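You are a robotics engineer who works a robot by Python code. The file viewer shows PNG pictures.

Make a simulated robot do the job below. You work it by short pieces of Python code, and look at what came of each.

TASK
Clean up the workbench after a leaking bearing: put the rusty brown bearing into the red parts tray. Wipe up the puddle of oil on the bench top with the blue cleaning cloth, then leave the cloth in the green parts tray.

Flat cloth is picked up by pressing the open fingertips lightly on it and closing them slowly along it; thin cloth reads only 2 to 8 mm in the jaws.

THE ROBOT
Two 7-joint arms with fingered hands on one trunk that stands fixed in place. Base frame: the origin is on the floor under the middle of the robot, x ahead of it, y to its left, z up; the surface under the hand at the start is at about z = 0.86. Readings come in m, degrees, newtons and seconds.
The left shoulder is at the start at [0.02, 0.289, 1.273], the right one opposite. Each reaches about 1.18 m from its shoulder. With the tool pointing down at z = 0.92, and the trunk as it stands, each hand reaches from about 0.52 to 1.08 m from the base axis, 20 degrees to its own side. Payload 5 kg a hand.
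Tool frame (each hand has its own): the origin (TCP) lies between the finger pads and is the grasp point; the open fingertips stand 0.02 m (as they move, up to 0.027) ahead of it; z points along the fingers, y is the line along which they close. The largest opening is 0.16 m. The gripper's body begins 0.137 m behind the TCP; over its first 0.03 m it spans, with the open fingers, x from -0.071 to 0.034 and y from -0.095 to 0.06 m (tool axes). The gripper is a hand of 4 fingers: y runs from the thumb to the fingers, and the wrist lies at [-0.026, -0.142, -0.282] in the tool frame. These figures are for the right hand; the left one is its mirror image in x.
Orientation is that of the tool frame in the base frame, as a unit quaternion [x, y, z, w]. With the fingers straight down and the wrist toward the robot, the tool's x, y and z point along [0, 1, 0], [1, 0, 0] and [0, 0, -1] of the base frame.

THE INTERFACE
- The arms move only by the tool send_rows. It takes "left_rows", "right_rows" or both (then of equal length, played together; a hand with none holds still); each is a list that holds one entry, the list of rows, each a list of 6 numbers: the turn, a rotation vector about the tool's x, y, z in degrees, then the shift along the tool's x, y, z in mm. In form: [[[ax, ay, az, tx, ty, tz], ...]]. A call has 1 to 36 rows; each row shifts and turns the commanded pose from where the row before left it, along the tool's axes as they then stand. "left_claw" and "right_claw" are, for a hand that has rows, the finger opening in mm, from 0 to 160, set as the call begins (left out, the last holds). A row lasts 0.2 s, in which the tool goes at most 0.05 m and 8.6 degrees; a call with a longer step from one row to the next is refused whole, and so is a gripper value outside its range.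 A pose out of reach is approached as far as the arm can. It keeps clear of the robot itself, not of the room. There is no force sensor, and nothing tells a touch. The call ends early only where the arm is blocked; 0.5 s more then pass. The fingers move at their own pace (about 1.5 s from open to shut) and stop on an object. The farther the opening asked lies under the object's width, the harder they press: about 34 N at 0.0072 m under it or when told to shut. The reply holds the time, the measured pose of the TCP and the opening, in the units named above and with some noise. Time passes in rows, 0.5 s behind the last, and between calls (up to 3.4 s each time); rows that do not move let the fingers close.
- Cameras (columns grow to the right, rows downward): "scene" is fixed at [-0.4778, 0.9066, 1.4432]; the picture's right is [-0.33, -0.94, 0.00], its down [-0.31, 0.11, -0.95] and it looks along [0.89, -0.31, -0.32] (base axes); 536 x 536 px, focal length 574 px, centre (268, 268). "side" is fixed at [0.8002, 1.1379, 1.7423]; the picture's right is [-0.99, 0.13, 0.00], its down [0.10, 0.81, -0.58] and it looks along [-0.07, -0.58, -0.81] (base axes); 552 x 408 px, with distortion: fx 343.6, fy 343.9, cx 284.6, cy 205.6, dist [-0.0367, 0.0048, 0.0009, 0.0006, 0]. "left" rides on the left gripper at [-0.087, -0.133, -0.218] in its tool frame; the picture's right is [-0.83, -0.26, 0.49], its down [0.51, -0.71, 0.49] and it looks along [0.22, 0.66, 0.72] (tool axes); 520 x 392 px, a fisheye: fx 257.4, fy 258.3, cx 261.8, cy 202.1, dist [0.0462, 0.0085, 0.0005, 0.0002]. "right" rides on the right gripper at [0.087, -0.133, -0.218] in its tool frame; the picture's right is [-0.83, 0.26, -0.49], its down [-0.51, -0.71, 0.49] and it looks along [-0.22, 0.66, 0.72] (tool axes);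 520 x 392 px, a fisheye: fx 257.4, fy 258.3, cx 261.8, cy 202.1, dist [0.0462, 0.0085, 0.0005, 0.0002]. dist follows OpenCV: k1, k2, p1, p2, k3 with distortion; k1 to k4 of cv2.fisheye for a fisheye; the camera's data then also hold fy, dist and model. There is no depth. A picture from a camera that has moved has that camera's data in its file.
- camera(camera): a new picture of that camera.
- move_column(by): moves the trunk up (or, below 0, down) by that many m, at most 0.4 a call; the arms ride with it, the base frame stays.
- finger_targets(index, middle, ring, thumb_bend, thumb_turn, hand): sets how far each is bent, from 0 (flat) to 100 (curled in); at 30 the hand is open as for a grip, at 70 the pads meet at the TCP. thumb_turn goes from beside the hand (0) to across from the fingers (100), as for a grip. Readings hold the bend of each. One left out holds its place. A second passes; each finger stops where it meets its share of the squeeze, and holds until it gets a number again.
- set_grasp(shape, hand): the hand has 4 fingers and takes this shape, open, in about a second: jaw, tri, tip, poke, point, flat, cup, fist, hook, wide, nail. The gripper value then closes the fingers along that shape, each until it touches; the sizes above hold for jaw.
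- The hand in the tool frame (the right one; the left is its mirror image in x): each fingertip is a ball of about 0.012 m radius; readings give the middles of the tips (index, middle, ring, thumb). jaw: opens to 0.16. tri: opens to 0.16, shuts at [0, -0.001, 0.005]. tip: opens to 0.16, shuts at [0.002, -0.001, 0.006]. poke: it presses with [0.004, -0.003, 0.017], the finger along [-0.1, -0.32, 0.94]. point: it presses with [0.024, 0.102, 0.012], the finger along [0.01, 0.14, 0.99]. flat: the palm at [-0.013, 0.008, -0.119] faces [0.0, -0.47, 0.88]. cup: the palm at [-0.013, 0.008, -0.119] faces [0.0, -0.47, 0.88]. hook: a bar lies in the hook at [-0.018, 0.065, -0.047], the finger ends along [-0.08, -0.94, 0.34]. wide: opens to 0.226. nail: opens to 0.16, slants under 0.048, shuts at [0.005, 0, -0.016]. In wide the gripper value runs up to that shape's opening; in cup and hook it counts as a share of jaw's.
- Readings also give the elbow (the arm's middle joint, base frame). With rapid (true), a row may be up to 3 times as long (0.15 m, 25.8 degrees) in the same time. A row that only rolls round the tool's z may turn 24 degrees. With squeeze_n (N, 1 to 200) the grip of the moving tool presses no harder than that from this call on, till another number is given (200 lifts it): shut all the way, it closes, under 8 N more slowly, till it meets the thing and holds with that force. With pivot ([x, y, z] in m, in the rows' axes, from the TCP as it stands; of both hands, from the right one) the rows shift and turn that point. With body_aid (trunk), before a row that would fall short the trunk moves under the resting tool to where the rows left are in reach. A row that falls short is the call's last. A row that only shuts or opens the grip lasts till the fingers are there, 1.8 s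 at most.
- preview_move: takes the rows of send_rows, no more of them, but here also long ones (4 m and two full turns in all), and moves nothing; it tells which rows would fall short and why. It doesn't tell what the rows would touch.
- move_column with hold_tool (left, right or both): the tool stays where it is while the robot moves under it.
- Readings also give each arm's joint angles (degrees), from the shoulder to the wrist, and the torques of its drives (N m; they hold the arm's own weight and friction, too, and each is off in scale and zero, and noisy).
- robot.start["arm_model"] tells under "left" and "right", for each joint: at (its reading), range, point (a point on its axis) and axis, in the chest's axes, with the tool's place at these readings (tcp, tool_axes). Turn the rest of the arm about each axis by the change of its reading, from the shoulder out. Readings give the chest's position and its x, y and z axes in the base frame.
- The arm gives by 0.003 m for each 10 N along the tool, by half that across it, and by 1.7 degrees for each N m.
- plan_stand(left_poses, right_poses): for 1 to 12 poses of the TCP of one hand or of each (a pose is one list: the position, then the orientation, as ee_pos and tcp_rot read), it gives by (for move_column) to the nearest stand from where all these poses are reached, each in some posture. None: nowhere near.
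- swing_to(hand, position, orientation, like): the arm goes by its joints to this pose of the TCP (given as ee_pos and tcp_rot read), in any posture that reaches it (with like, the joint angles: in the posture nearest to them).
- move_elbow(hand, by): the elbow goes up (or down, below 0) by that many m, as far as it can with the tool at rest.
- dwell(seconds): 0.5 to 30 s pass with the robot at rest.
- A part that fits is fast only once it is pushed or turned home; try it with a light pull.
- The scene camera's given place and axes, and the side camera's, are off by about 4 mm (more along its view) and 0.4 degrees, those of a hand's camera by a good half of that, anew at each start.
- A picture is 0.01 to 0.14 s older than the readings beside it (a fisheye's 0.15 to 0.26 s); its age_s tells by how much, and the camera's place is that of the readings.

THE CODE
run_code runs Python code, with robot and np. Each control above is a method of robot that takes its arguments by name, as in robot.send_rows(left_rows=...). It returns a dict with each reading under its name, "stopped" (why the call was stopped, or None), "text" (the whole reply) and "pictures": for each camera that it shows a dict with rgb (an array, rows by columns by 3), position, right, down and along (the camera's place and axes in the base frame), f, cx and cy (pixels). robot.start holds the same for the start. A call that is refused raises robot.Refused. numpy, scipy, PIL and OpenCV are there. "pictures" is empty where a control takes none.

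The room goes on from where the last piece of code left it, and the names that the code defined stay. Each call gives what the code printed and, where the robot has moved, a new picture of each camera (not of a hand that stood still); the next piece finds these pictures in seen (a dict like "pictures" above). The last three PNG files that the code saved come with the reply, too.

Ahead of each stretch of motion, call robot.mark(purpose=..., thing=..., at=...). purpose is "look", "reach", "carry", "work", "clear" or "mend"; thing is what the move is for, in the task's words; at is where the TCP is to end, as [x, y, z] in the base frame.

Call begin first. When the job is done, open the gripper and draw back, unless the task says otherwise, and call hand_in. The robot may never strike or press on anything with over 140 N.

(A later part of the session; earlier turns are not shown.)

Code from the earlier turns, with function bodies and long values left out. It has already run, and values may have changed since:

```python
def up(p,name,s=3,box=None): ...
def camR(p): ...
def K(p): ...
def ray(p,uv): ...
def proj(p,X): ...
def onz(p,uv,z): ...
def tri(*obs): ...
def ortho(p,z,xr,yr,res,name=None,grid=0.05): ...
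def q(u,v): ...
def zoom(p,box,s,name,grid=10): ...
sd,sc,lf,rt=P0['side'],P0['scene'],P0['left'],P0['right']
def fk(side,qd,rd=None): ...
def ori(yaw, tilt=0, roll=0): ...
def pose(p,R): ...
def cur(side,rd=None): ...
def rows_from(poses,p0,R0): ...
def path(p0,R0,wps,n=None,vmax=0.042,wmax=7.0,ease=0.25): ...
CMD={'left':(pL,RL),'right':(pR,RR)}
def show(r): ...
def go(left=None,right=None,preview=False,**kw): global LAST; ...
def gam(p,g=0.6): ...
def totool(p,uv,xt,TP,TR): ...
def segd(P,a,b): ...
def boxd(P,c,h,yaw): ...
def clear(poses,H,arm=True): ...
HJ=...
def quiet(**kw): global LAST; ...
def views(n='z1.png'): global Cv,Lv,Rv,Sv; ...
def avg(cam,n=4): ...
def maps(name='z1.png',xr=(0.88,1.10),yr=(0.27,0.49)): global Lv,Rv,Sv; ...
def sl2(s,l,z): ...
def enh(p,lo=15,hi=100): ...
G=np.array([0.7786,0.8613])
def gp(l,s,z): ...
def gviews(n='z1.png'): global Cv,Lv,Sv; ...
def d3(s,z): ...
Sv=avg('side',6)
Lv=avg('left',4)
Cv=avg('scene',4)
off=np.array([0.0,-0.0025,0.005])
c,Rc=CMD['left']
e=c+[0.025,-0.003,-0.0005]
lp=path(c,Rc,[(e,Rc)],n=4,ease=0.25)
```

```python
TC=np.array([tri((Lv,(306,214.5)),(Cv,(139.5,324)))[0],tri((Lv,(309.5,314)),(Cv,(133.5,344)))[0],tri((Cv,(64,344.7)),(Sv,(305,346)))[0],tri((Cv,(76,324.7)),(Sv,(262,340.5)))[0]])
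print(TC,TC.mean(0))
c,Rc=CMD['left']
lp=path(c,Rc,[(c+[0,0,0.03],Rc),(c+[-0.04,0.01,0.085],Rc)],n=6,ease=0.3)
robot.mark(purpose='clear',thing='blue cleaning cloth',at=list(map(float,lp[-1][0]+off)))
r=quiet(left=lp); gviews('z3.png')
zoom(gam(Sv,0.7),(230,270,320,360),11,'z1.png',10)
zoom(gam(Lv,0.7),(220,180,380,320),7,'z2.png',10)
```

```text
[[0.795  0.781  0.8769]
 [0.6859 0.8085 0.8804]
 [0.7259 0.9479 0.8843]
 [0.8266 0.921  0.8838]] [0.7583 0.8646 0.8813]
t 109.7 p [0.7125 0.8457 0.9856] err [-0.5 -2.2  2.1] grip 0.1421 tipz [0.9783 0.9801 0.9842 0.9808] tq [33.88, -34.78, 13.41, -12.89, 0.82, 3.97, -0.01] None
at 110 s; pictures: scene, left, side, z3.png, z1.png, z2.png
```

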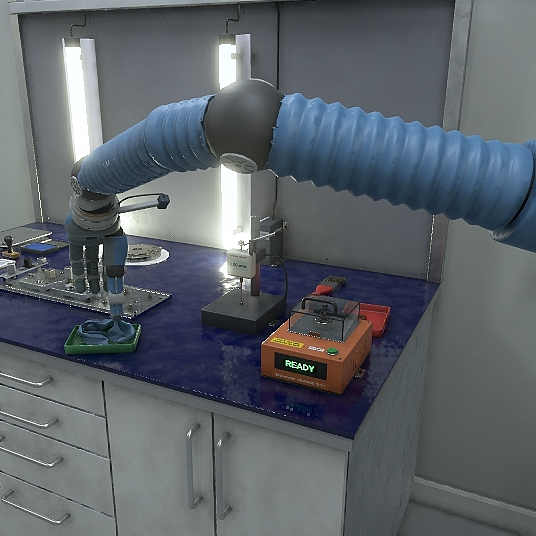

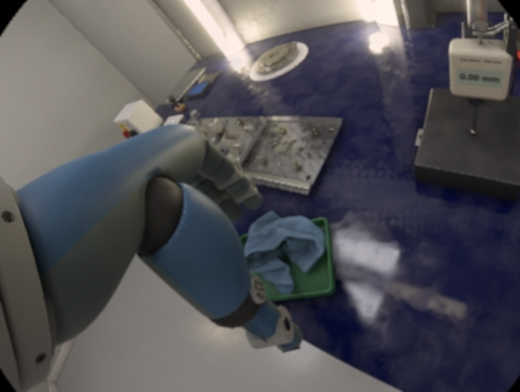

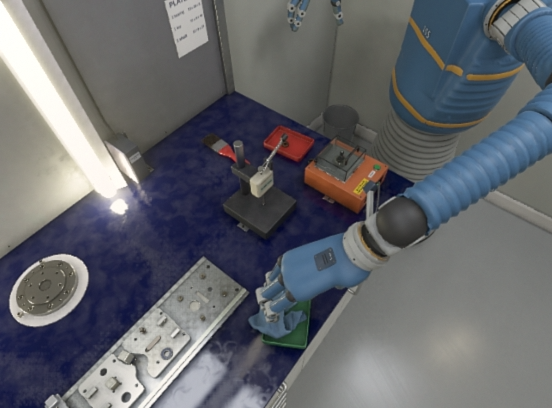

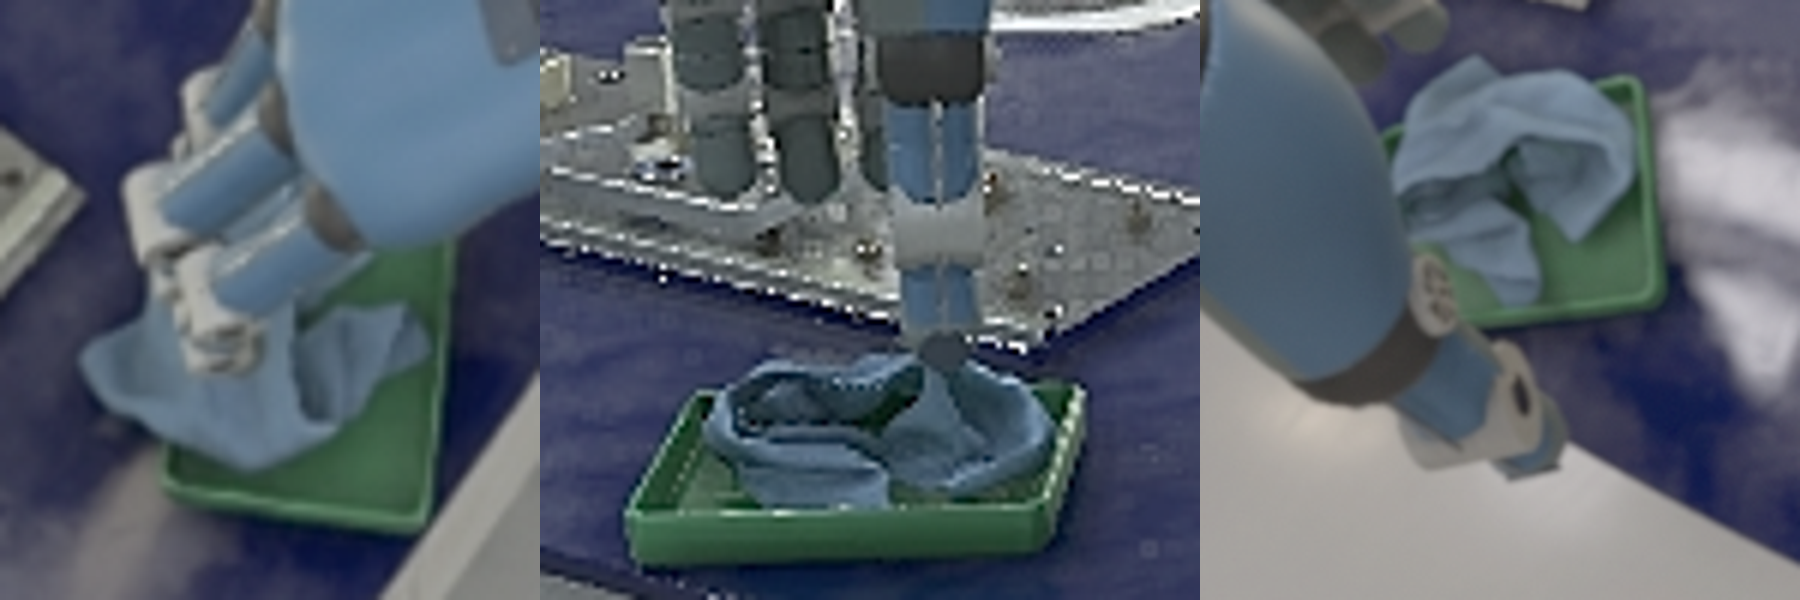

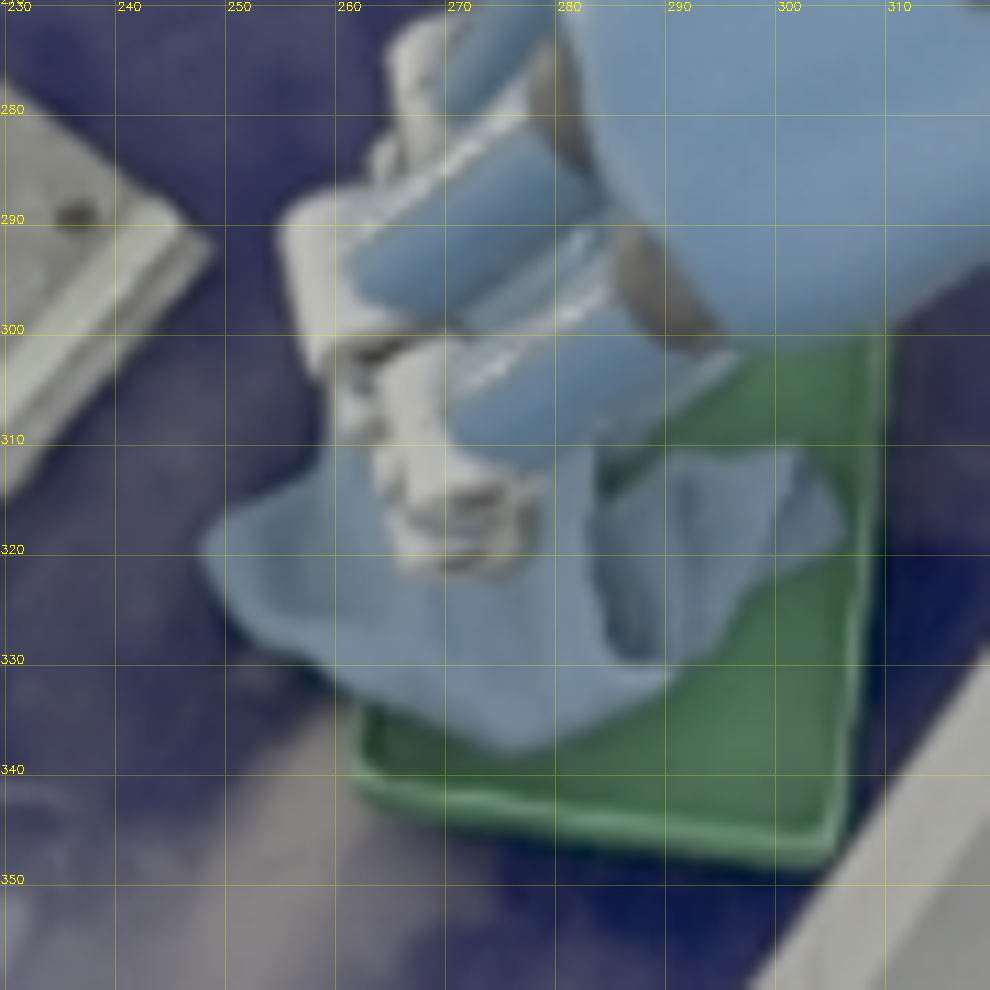

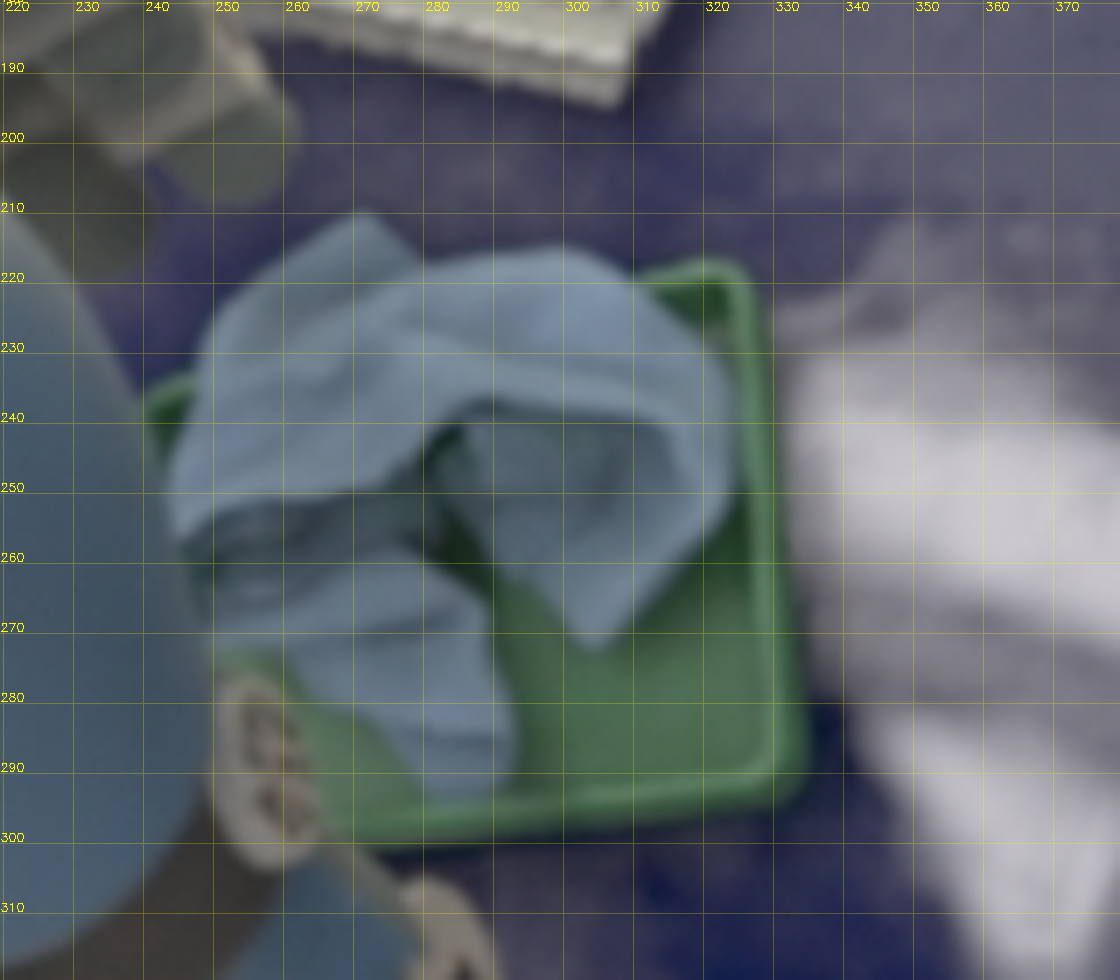

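```python
print('flap',tri((Sv,(248,319.5)),(Lv,(271,210))))
G2=TC.mean(0)[:2]; gl2=((TC[2]+TC[3])-(TC[0]+TC[1]))[:2]; gl2/=np.linalg.norm(gl2); gs2=np.array([gl2[1],-gl2[0]]); print(G2,gl2,G-G2)
off=np.array([0.0,-0.002,0.005])
def gp2(l,s,z,g=None): return np.r_[(G2 if g is None else g)+l*gl2+s*gs2,z]-off
c,Rc=CMD['left']
Rt=ori(0,1)
lp=path(c,Rc,[(gp2(-0.004,-0.001,0.94),Rt),(gp2(-0.004,-0.001,0.89),Rt)],n=10,ease=0.3)
push=[(lp[-1][0]+np.r_[gs2*s,0],Rt) for s in (0.004,0.012,0.02,0.025)]
robot.mark(purpose='mend',thing='blue cleaning cloth',at=list(map(float,lp[-1][0]+off)))
r=go(left=lp+push,preview=True)
if 'short' not in r['text']:
    r=quiet(left=lp,left_claw=30); gviews()
    p,R=cur('left'); t=p+R.apply(r['left_fingertips']); print((t[:,:2]-G2)@gl2,(t[:,:2]-G2)@gs2)
```

```text
flap (array([0.8569, 0.8606, 0.8699]), [array([0.3, 0.3]), array([ 0.3, -0.7])])
[0.7583 0.8646] [0.248  0.9688] [ 0.0203 -0.0033]
every row is in reach
left fingertips at the last pose, as now bent (base frame): [[0.863, 0.845, 0.885], [0.863, 0.874, 0.886], [0.864, 0.904, 0.891], [0.697, 0.855, 0.883]]
t 112.2 p [0.7571 0.8627 0.8896] err [ 0.7 -0.3  4.6] grip 0.0269 tipz [0.885  0.8853 0.8901 0.886 ] tq [36.63, -8.65, 8.54, -14.11, 1.4, 2.65, -0.15] None
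[-0.006   0.0214  0.0507 -0.0085] [ 0.0223  0.017   0.0082 -0.0204]
at 113 s; pictures: scene, left, side, z1.png
```

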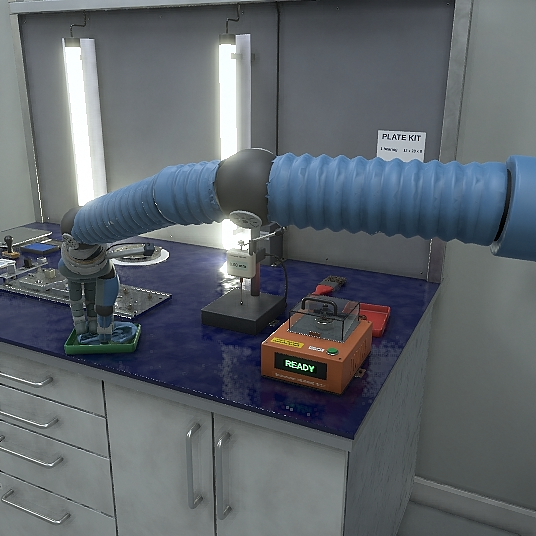

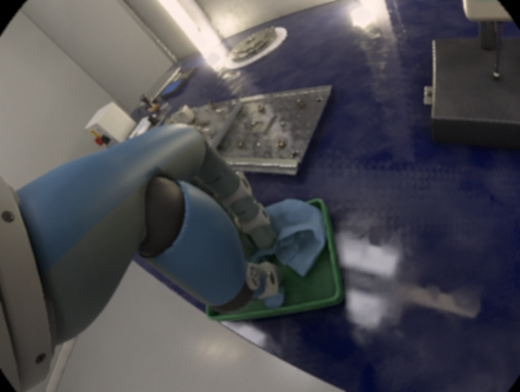

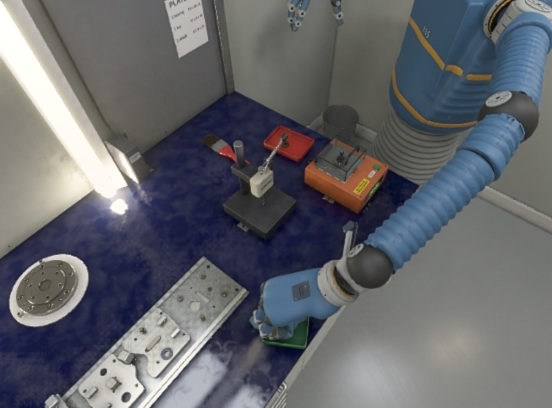

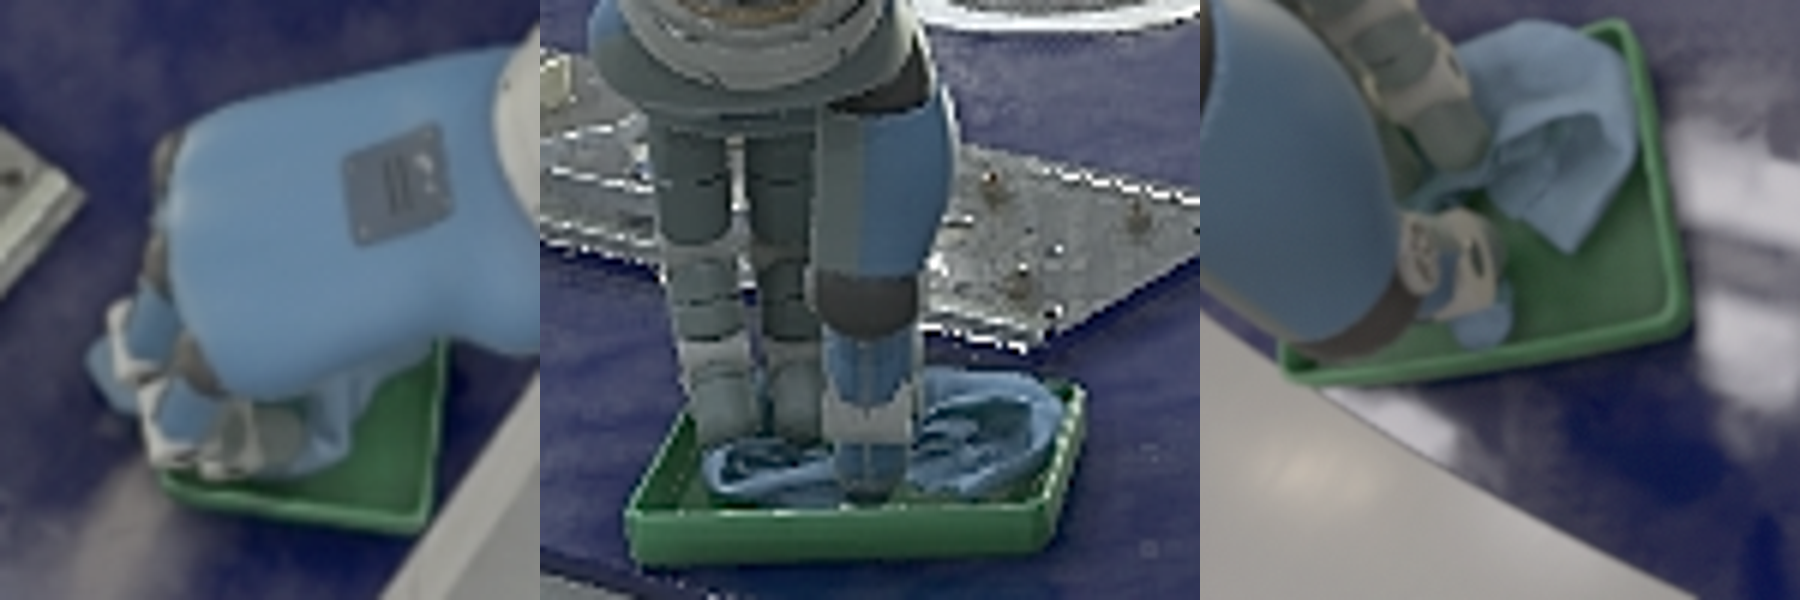

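```python
c,Rc=CMD['left']
r=quiet(left=[(c+[0,0,-0.004],Rc),(c+[0,0,-0.007],Rc)])
c,Rc=CMD['left']
dv=np.r_[G-G2,0]*1.05
robot.mark(purpose='mend',thing='green parts tray',at=list(map(float,c+dv+off)))
r=quiet(left=[(c+dv*f,Rc) for f in (0.15,0.5,0.85,1.0)]); gviews()
print(onz(Sv,[(262.5,340.5),(305,346)],0.881))
zoom(gam(Sv,0.7),(230,270,320,360),11,'z2.png',10)
```

```text
t 113.6 p [0.7586 0.862  0.8871] err [ 2.2 -1.   9.1] grip 0.0213 tipz [0.882  0.883  0.887  0.8816] tq [31.8, -7.25, 6.34, -10.84, 0.73, 1.14, -0.02] None
t 114.7 p [0.7787 0.861  0.8867] err [1.  1.5 8.7] grip 0.0205 tipz [0.8808 0.8835 0.8865 0.8813] tq [36.07, -4.16, 5.2, -12.35, 1.43, 2.5, -0.08] None
[[0.8257 0.9182 0.881 ]
 [0.726  0.9439 0.881 ]]
at 115 s; pictures: scene, left, side, z1.png, z2.png
```

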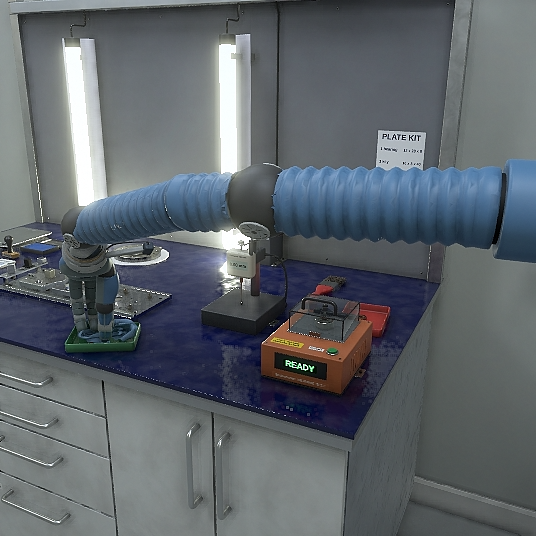

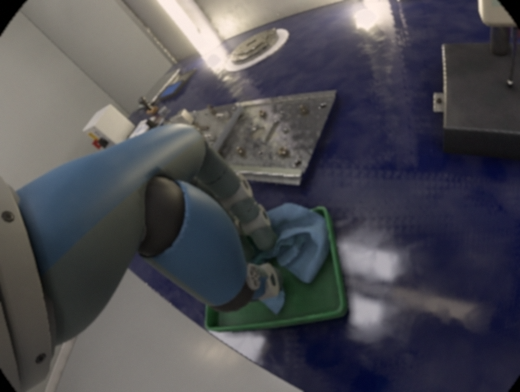

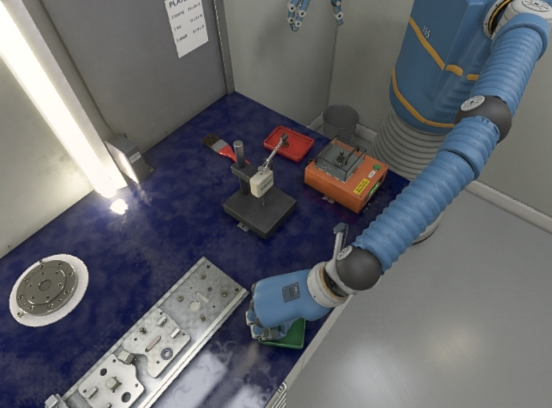

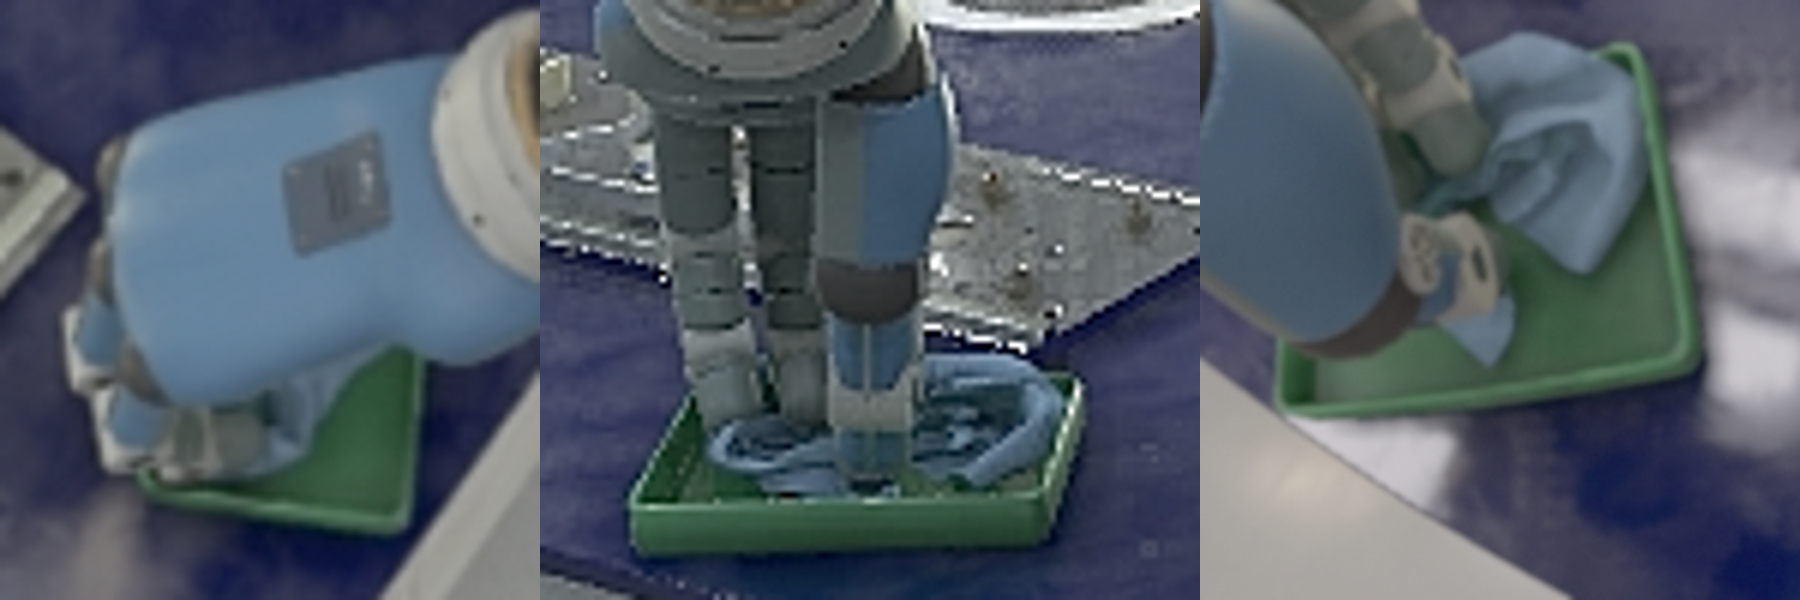

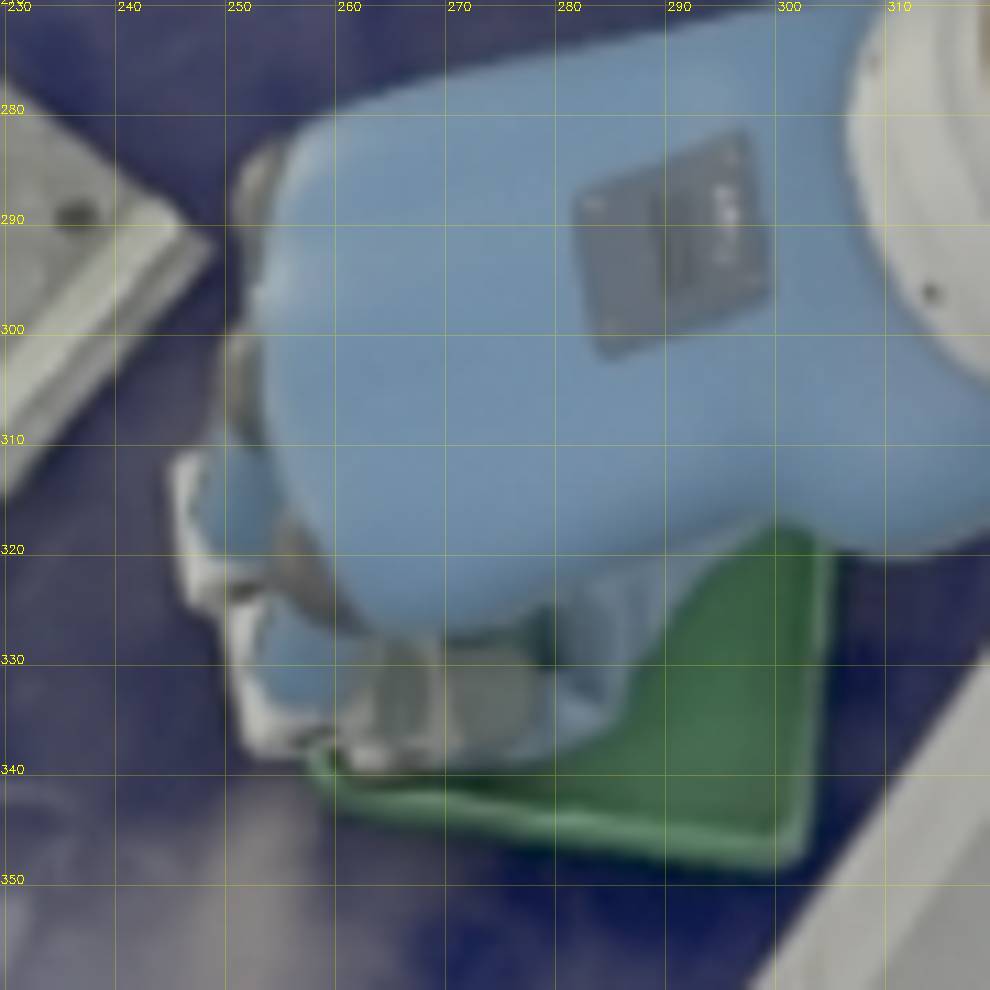

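```python
G3=G2+np.array([0.0095,-0.0015])
c,Rc=CMD['left']
robot.mark(purpose='mend',thing='blue cleaning cloth',at=list(map(float,gp2(0,-0.012,0.95,G3)+off)))
r=quiet(left=[(c,Rc)]*2,left_claw=0); print(r['left_fingertips'])
lp=path(c,Rc,[(c+[-0.003,0,0.025],Rc),(gp2(0.0,-0.012,0.95,G3),Rc)],n=7,ease=0.3)
r=quiet(left=lp); gviews()
zoom(gam(Sv,0.7),(230,270,320,360),11,'z2.png',10)
```

```text
t 116.0 p [0.7797 0.8595 0.8866] err [ 2.  -0.   8.6] grip 0.0071 tipz [0.8809 0.8828 0.8873 0.886 ] tq [36.25, -4.14, 4.96, -13.04, 1.3, 1.69, -0.02] None
[[-0.0104, 0.0142, 0.006], [0.0182, 0.0101, 0.0041], [0.0482, 0.0109, -0.0003], [-0.001, -0.0072, 0.0004]]
t 118.0 p [0.7555 0.8646 0.9494] err [-0.7 -3.5  4.4] grip 0.0 tipz [0.9434 0.945  0.9496 0.9473] tq [37.97, -17.45, 9.76, -14.41, 1.65, 2.97, -0.03] None
at 118 s; pictures: scene, left, side, z1.png, z2.png
```

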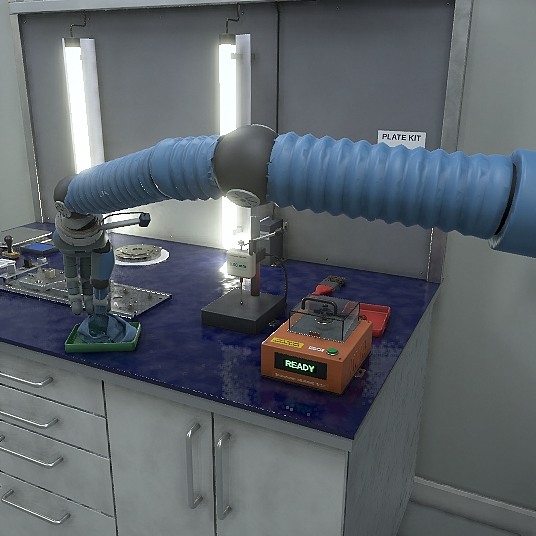

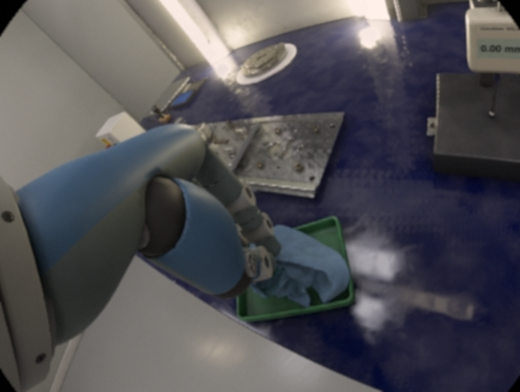

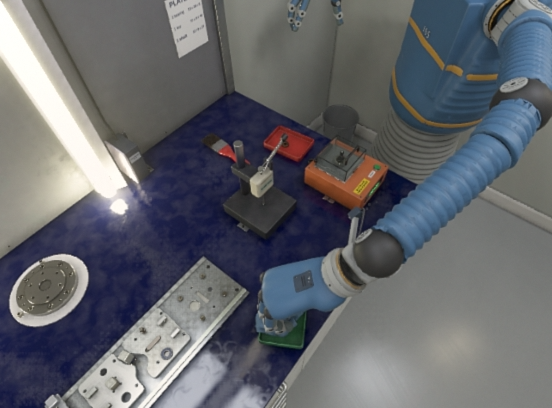

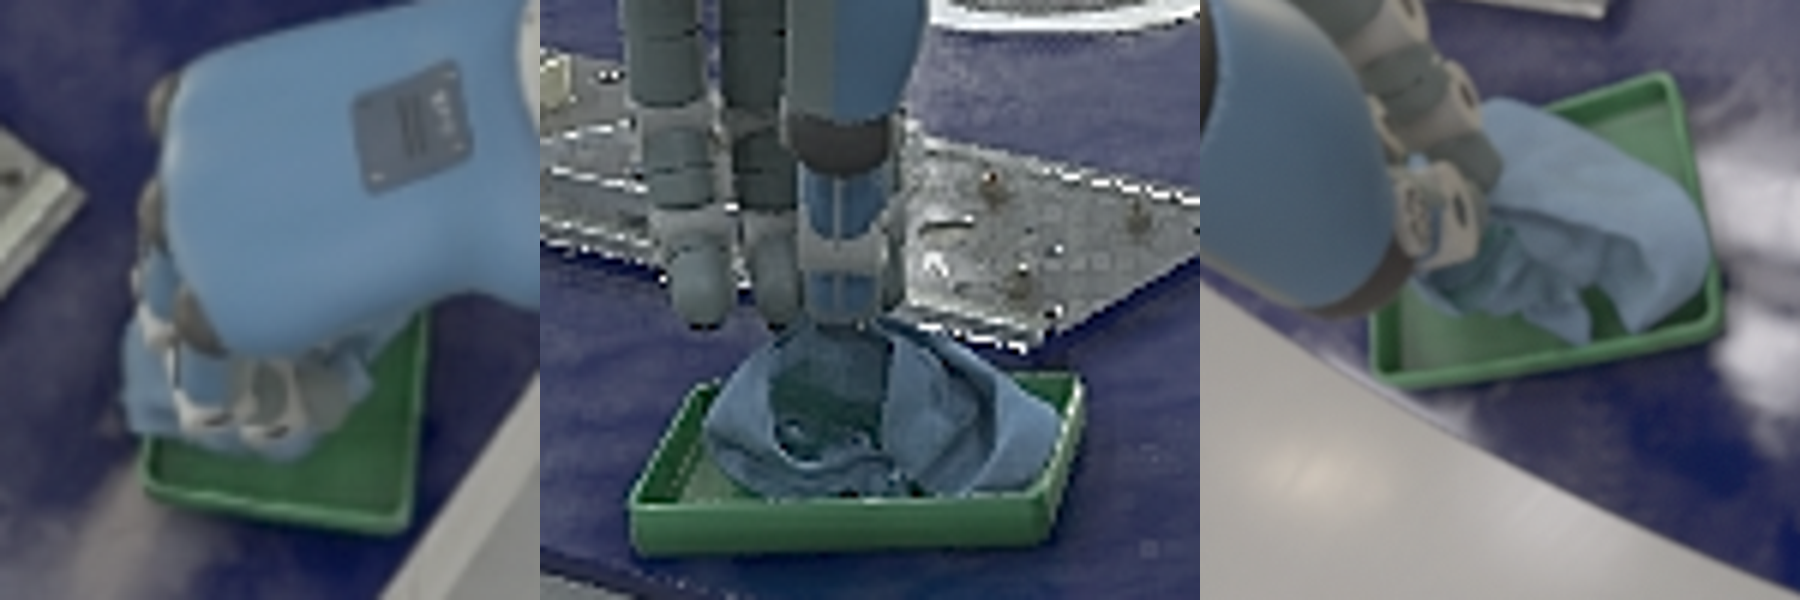

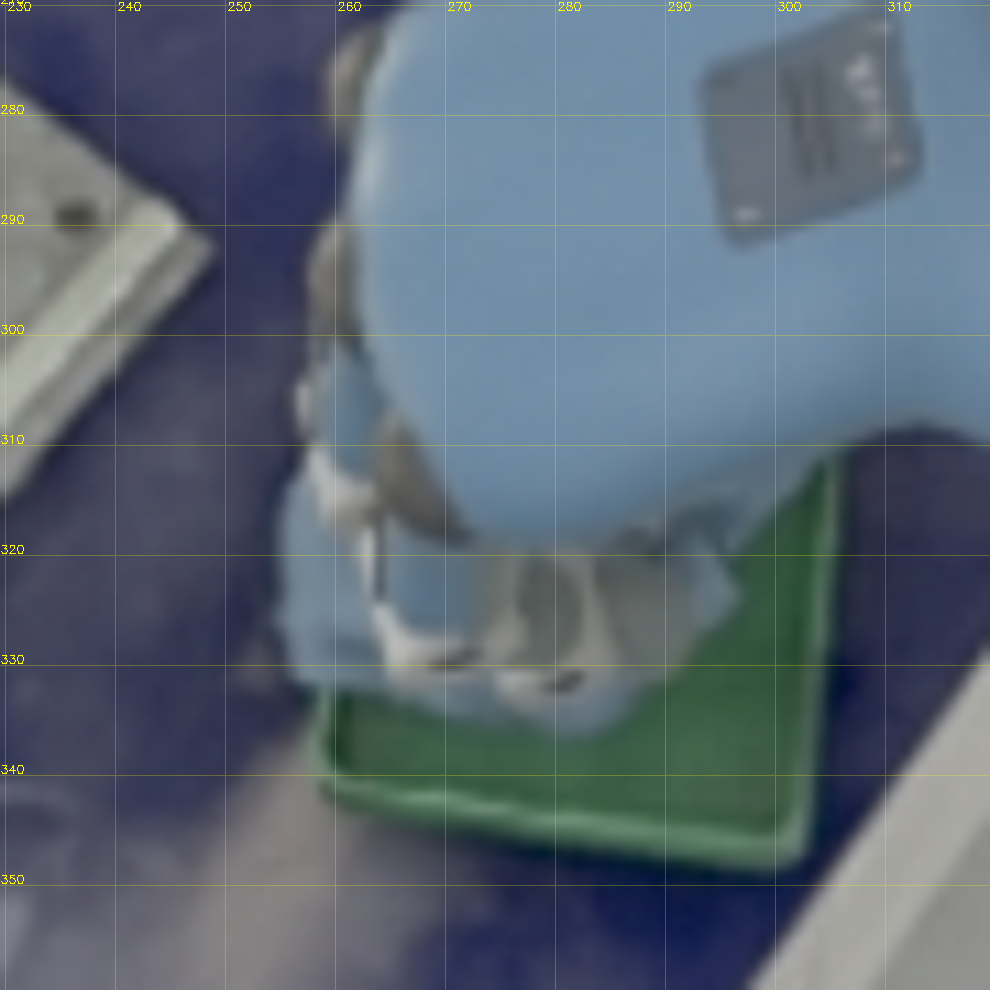

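```python
c,Rc=CMD['left']
lp=path(c,Rc,[(gp2(0.004,-0.026,0.972,G3),Rc)],n=4,ease=0.3)
r=quiet(left=lp); gviews()
zoom(gam(Sv,0.7),(230,270,320,360),11,'z2.png',10)
```

```text
t 123.0 p [0.7435 0.8732 0.9723] err [-0.1 -2.2  5.3] grip 0.0 tipz [0.9663 0.9679 0.9725 0.9702] tq [36.9, -21.65, 10.3, -14.02, 1.68, 2.96, -0.02] None
at 123 s; pictures: scene, left, side, z1.png, z2.png
```

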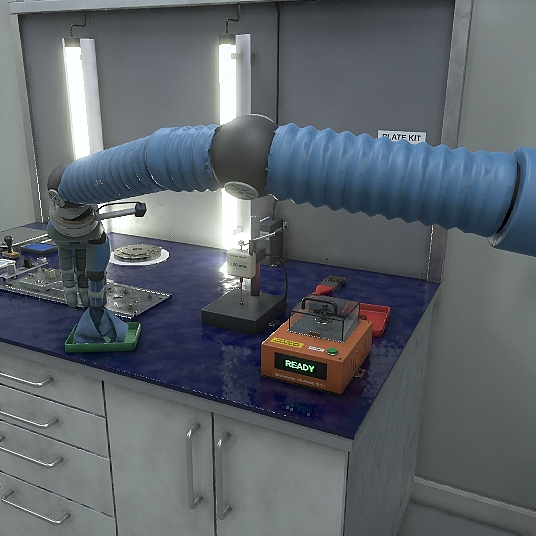

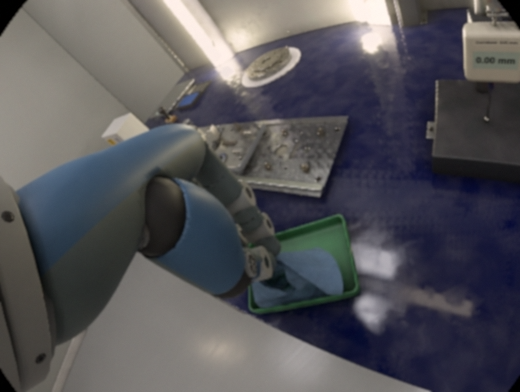

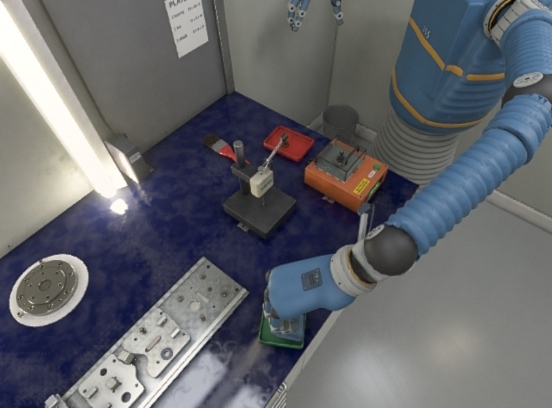

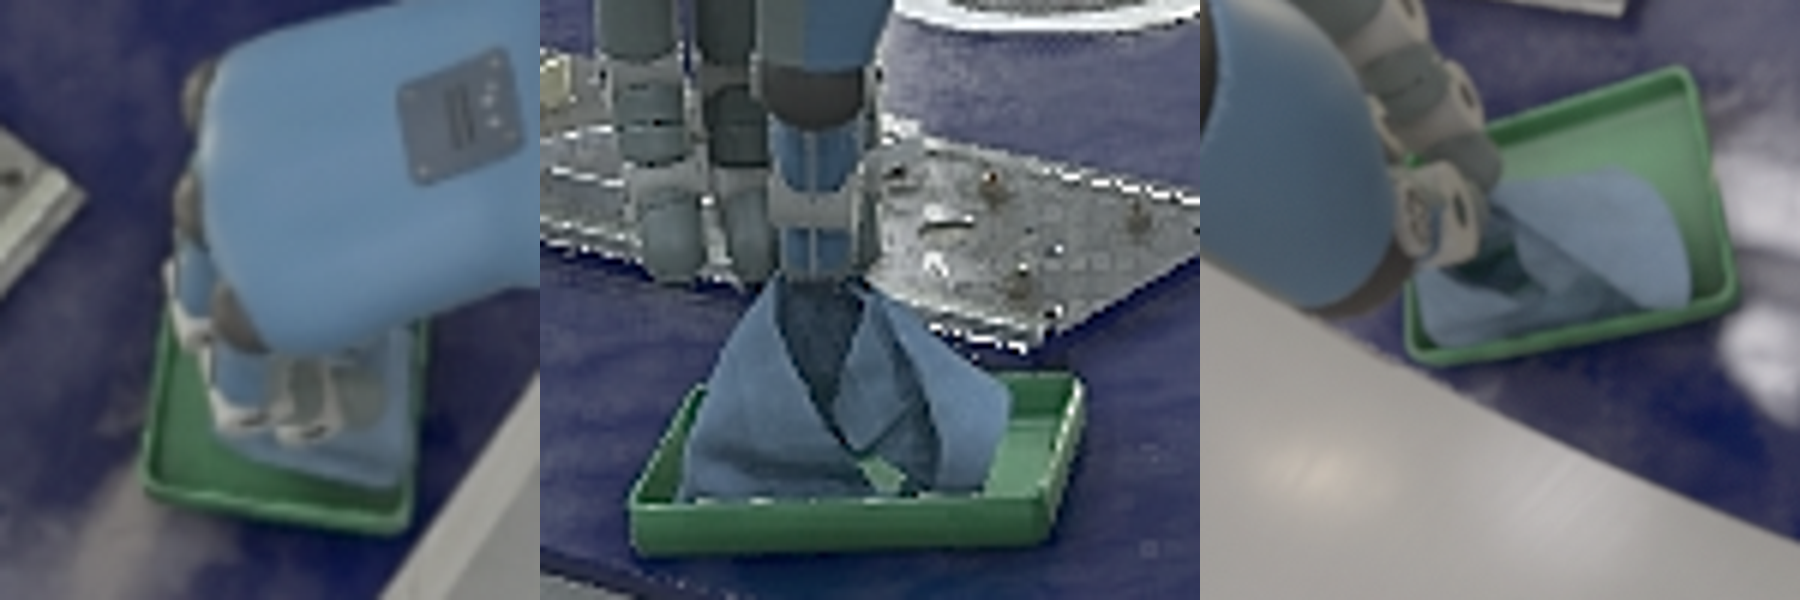

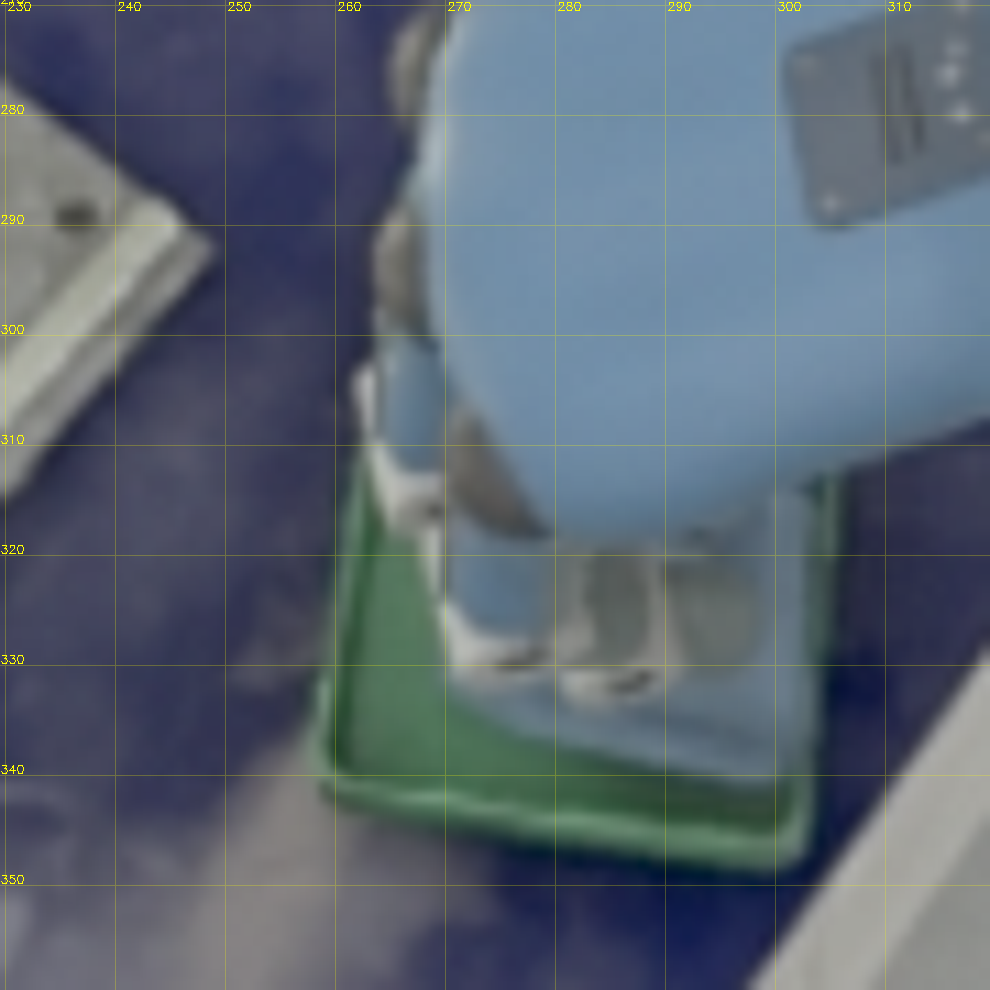

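```python
c,Rc=CMD['left']
robot.mark(purpose='carry',thing='blue cleaning cloth',at=list(map(float,gp2(-0.003,-0.002,0.895,G3)+off)))
lp=path(c,Rc,[(gp2(-0.001,-0.008,0.935,G3),Rc),(gp2(-0.003,-0.002,0.895,G3),Rc)],n=8,ease=0.3)
r=quiet(left=lp); gviews()
```

```text
t 125.4 p [0.7658 0.8628 0.8951] err [0.7 0.1 5.1] grip 0.0 tipz [0.8891 0.8906 0.8952 0.893 ] tq [40.02, -7.83, 7.58, -15.15, 1.59, 2.7, -0.13] None
at 125 s; pictures: scene, left, side, z1.png
```

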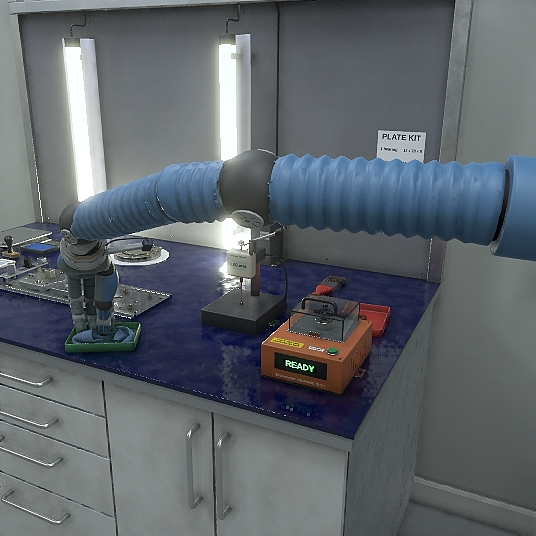

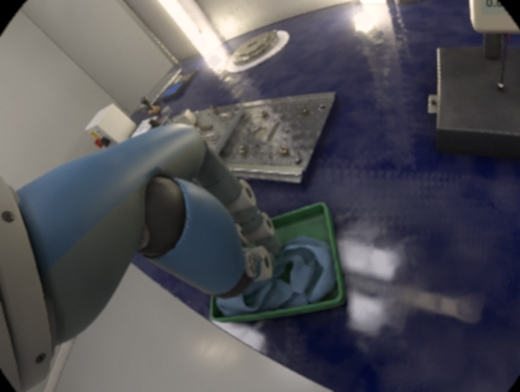

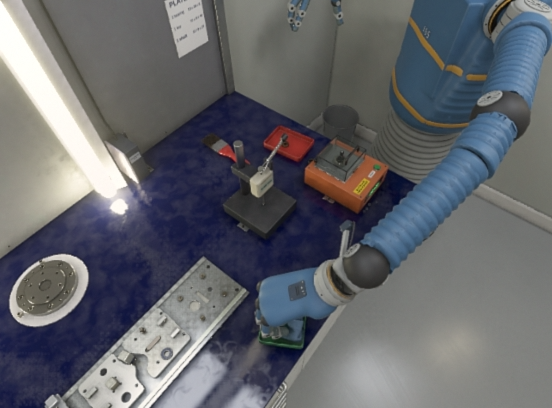

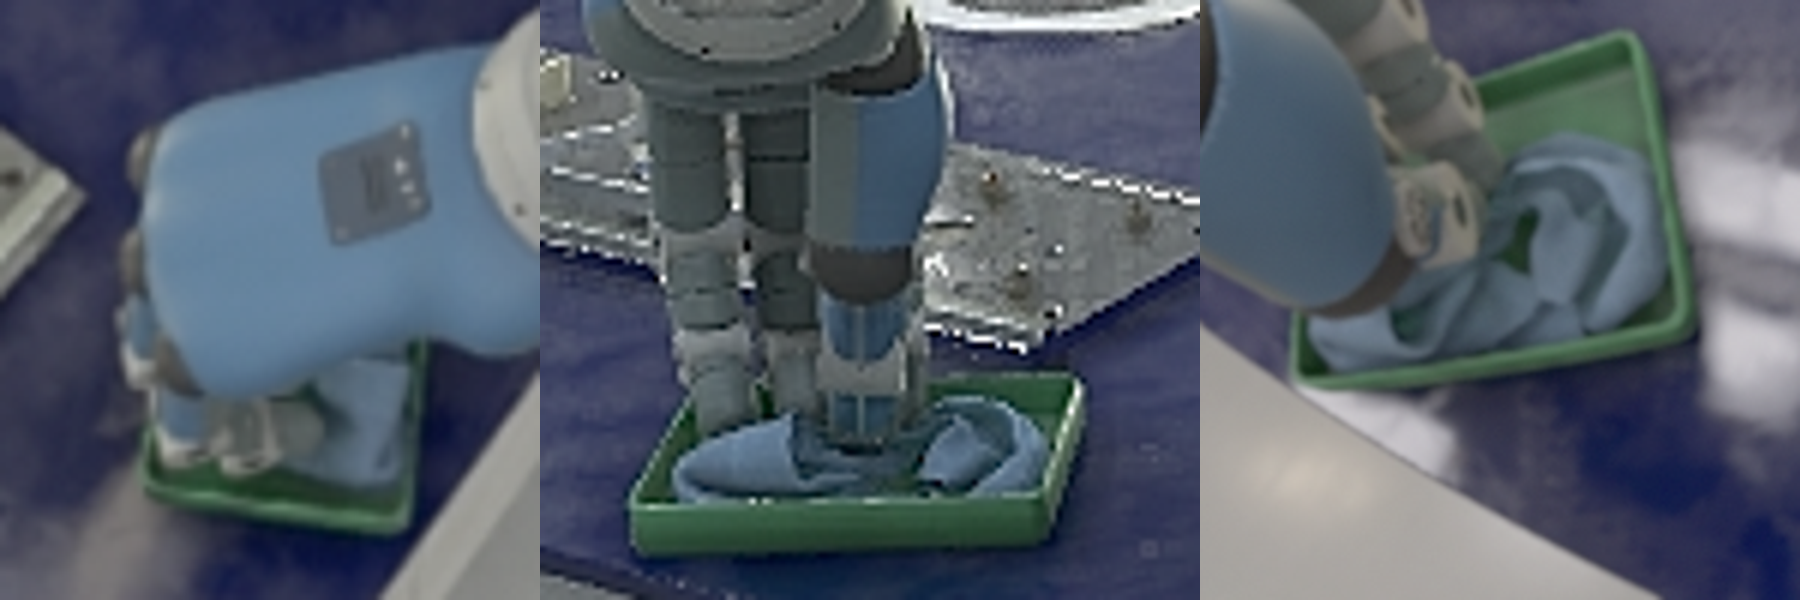

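```python
c,Rc=CMD['left']
end=np.array([0.59,0.72,1.09])
robot.mark(purpose='clear',thing='blue cleaning cloth',at=list(map(float,end)))
r=quiet(left=[(c,Rc)],left_claw=30)
full=path(c,Rc,[(c+[-0.003,-0.001,0.07],Rc),([0.70,0.82,1.05],ori(3,1)),(end,ori(8,0))],n=15,ease=0.25)
k=next(i for i,(p_,_) in enumerate(full) if p_[2]>c[2]+0.065)
clear(full,HJ)
up1=path(c,Rc,[(c+[-0.003,-0.001,0.07],Rc)],n=4,ease=0.25)
r=quiet(left=up1); gviews()
```

```text
t 126.4 p [0.7658 0.8629 0.8948] err [0.7 0.2 4.8] grip 0.0306 tipz [0.8883 0.8899 0.8954 0.89  ] tq [39.9, -8.34, 8.16, -15.6, 1.67, 2.63, 0.06] None
{}
t 127.8 p [0.7623 0.8598 0.963 ] err [ 0.2 -1.9  3. ] grip 0.0297 tipz [0.957  0.9569 0.9636 0.9575] tq [37.91, -19.53, 9.38, -14.79, 1.78, 3.08, -0.06] None
at 128 s; pictures: scene, left, side, z1.png
```

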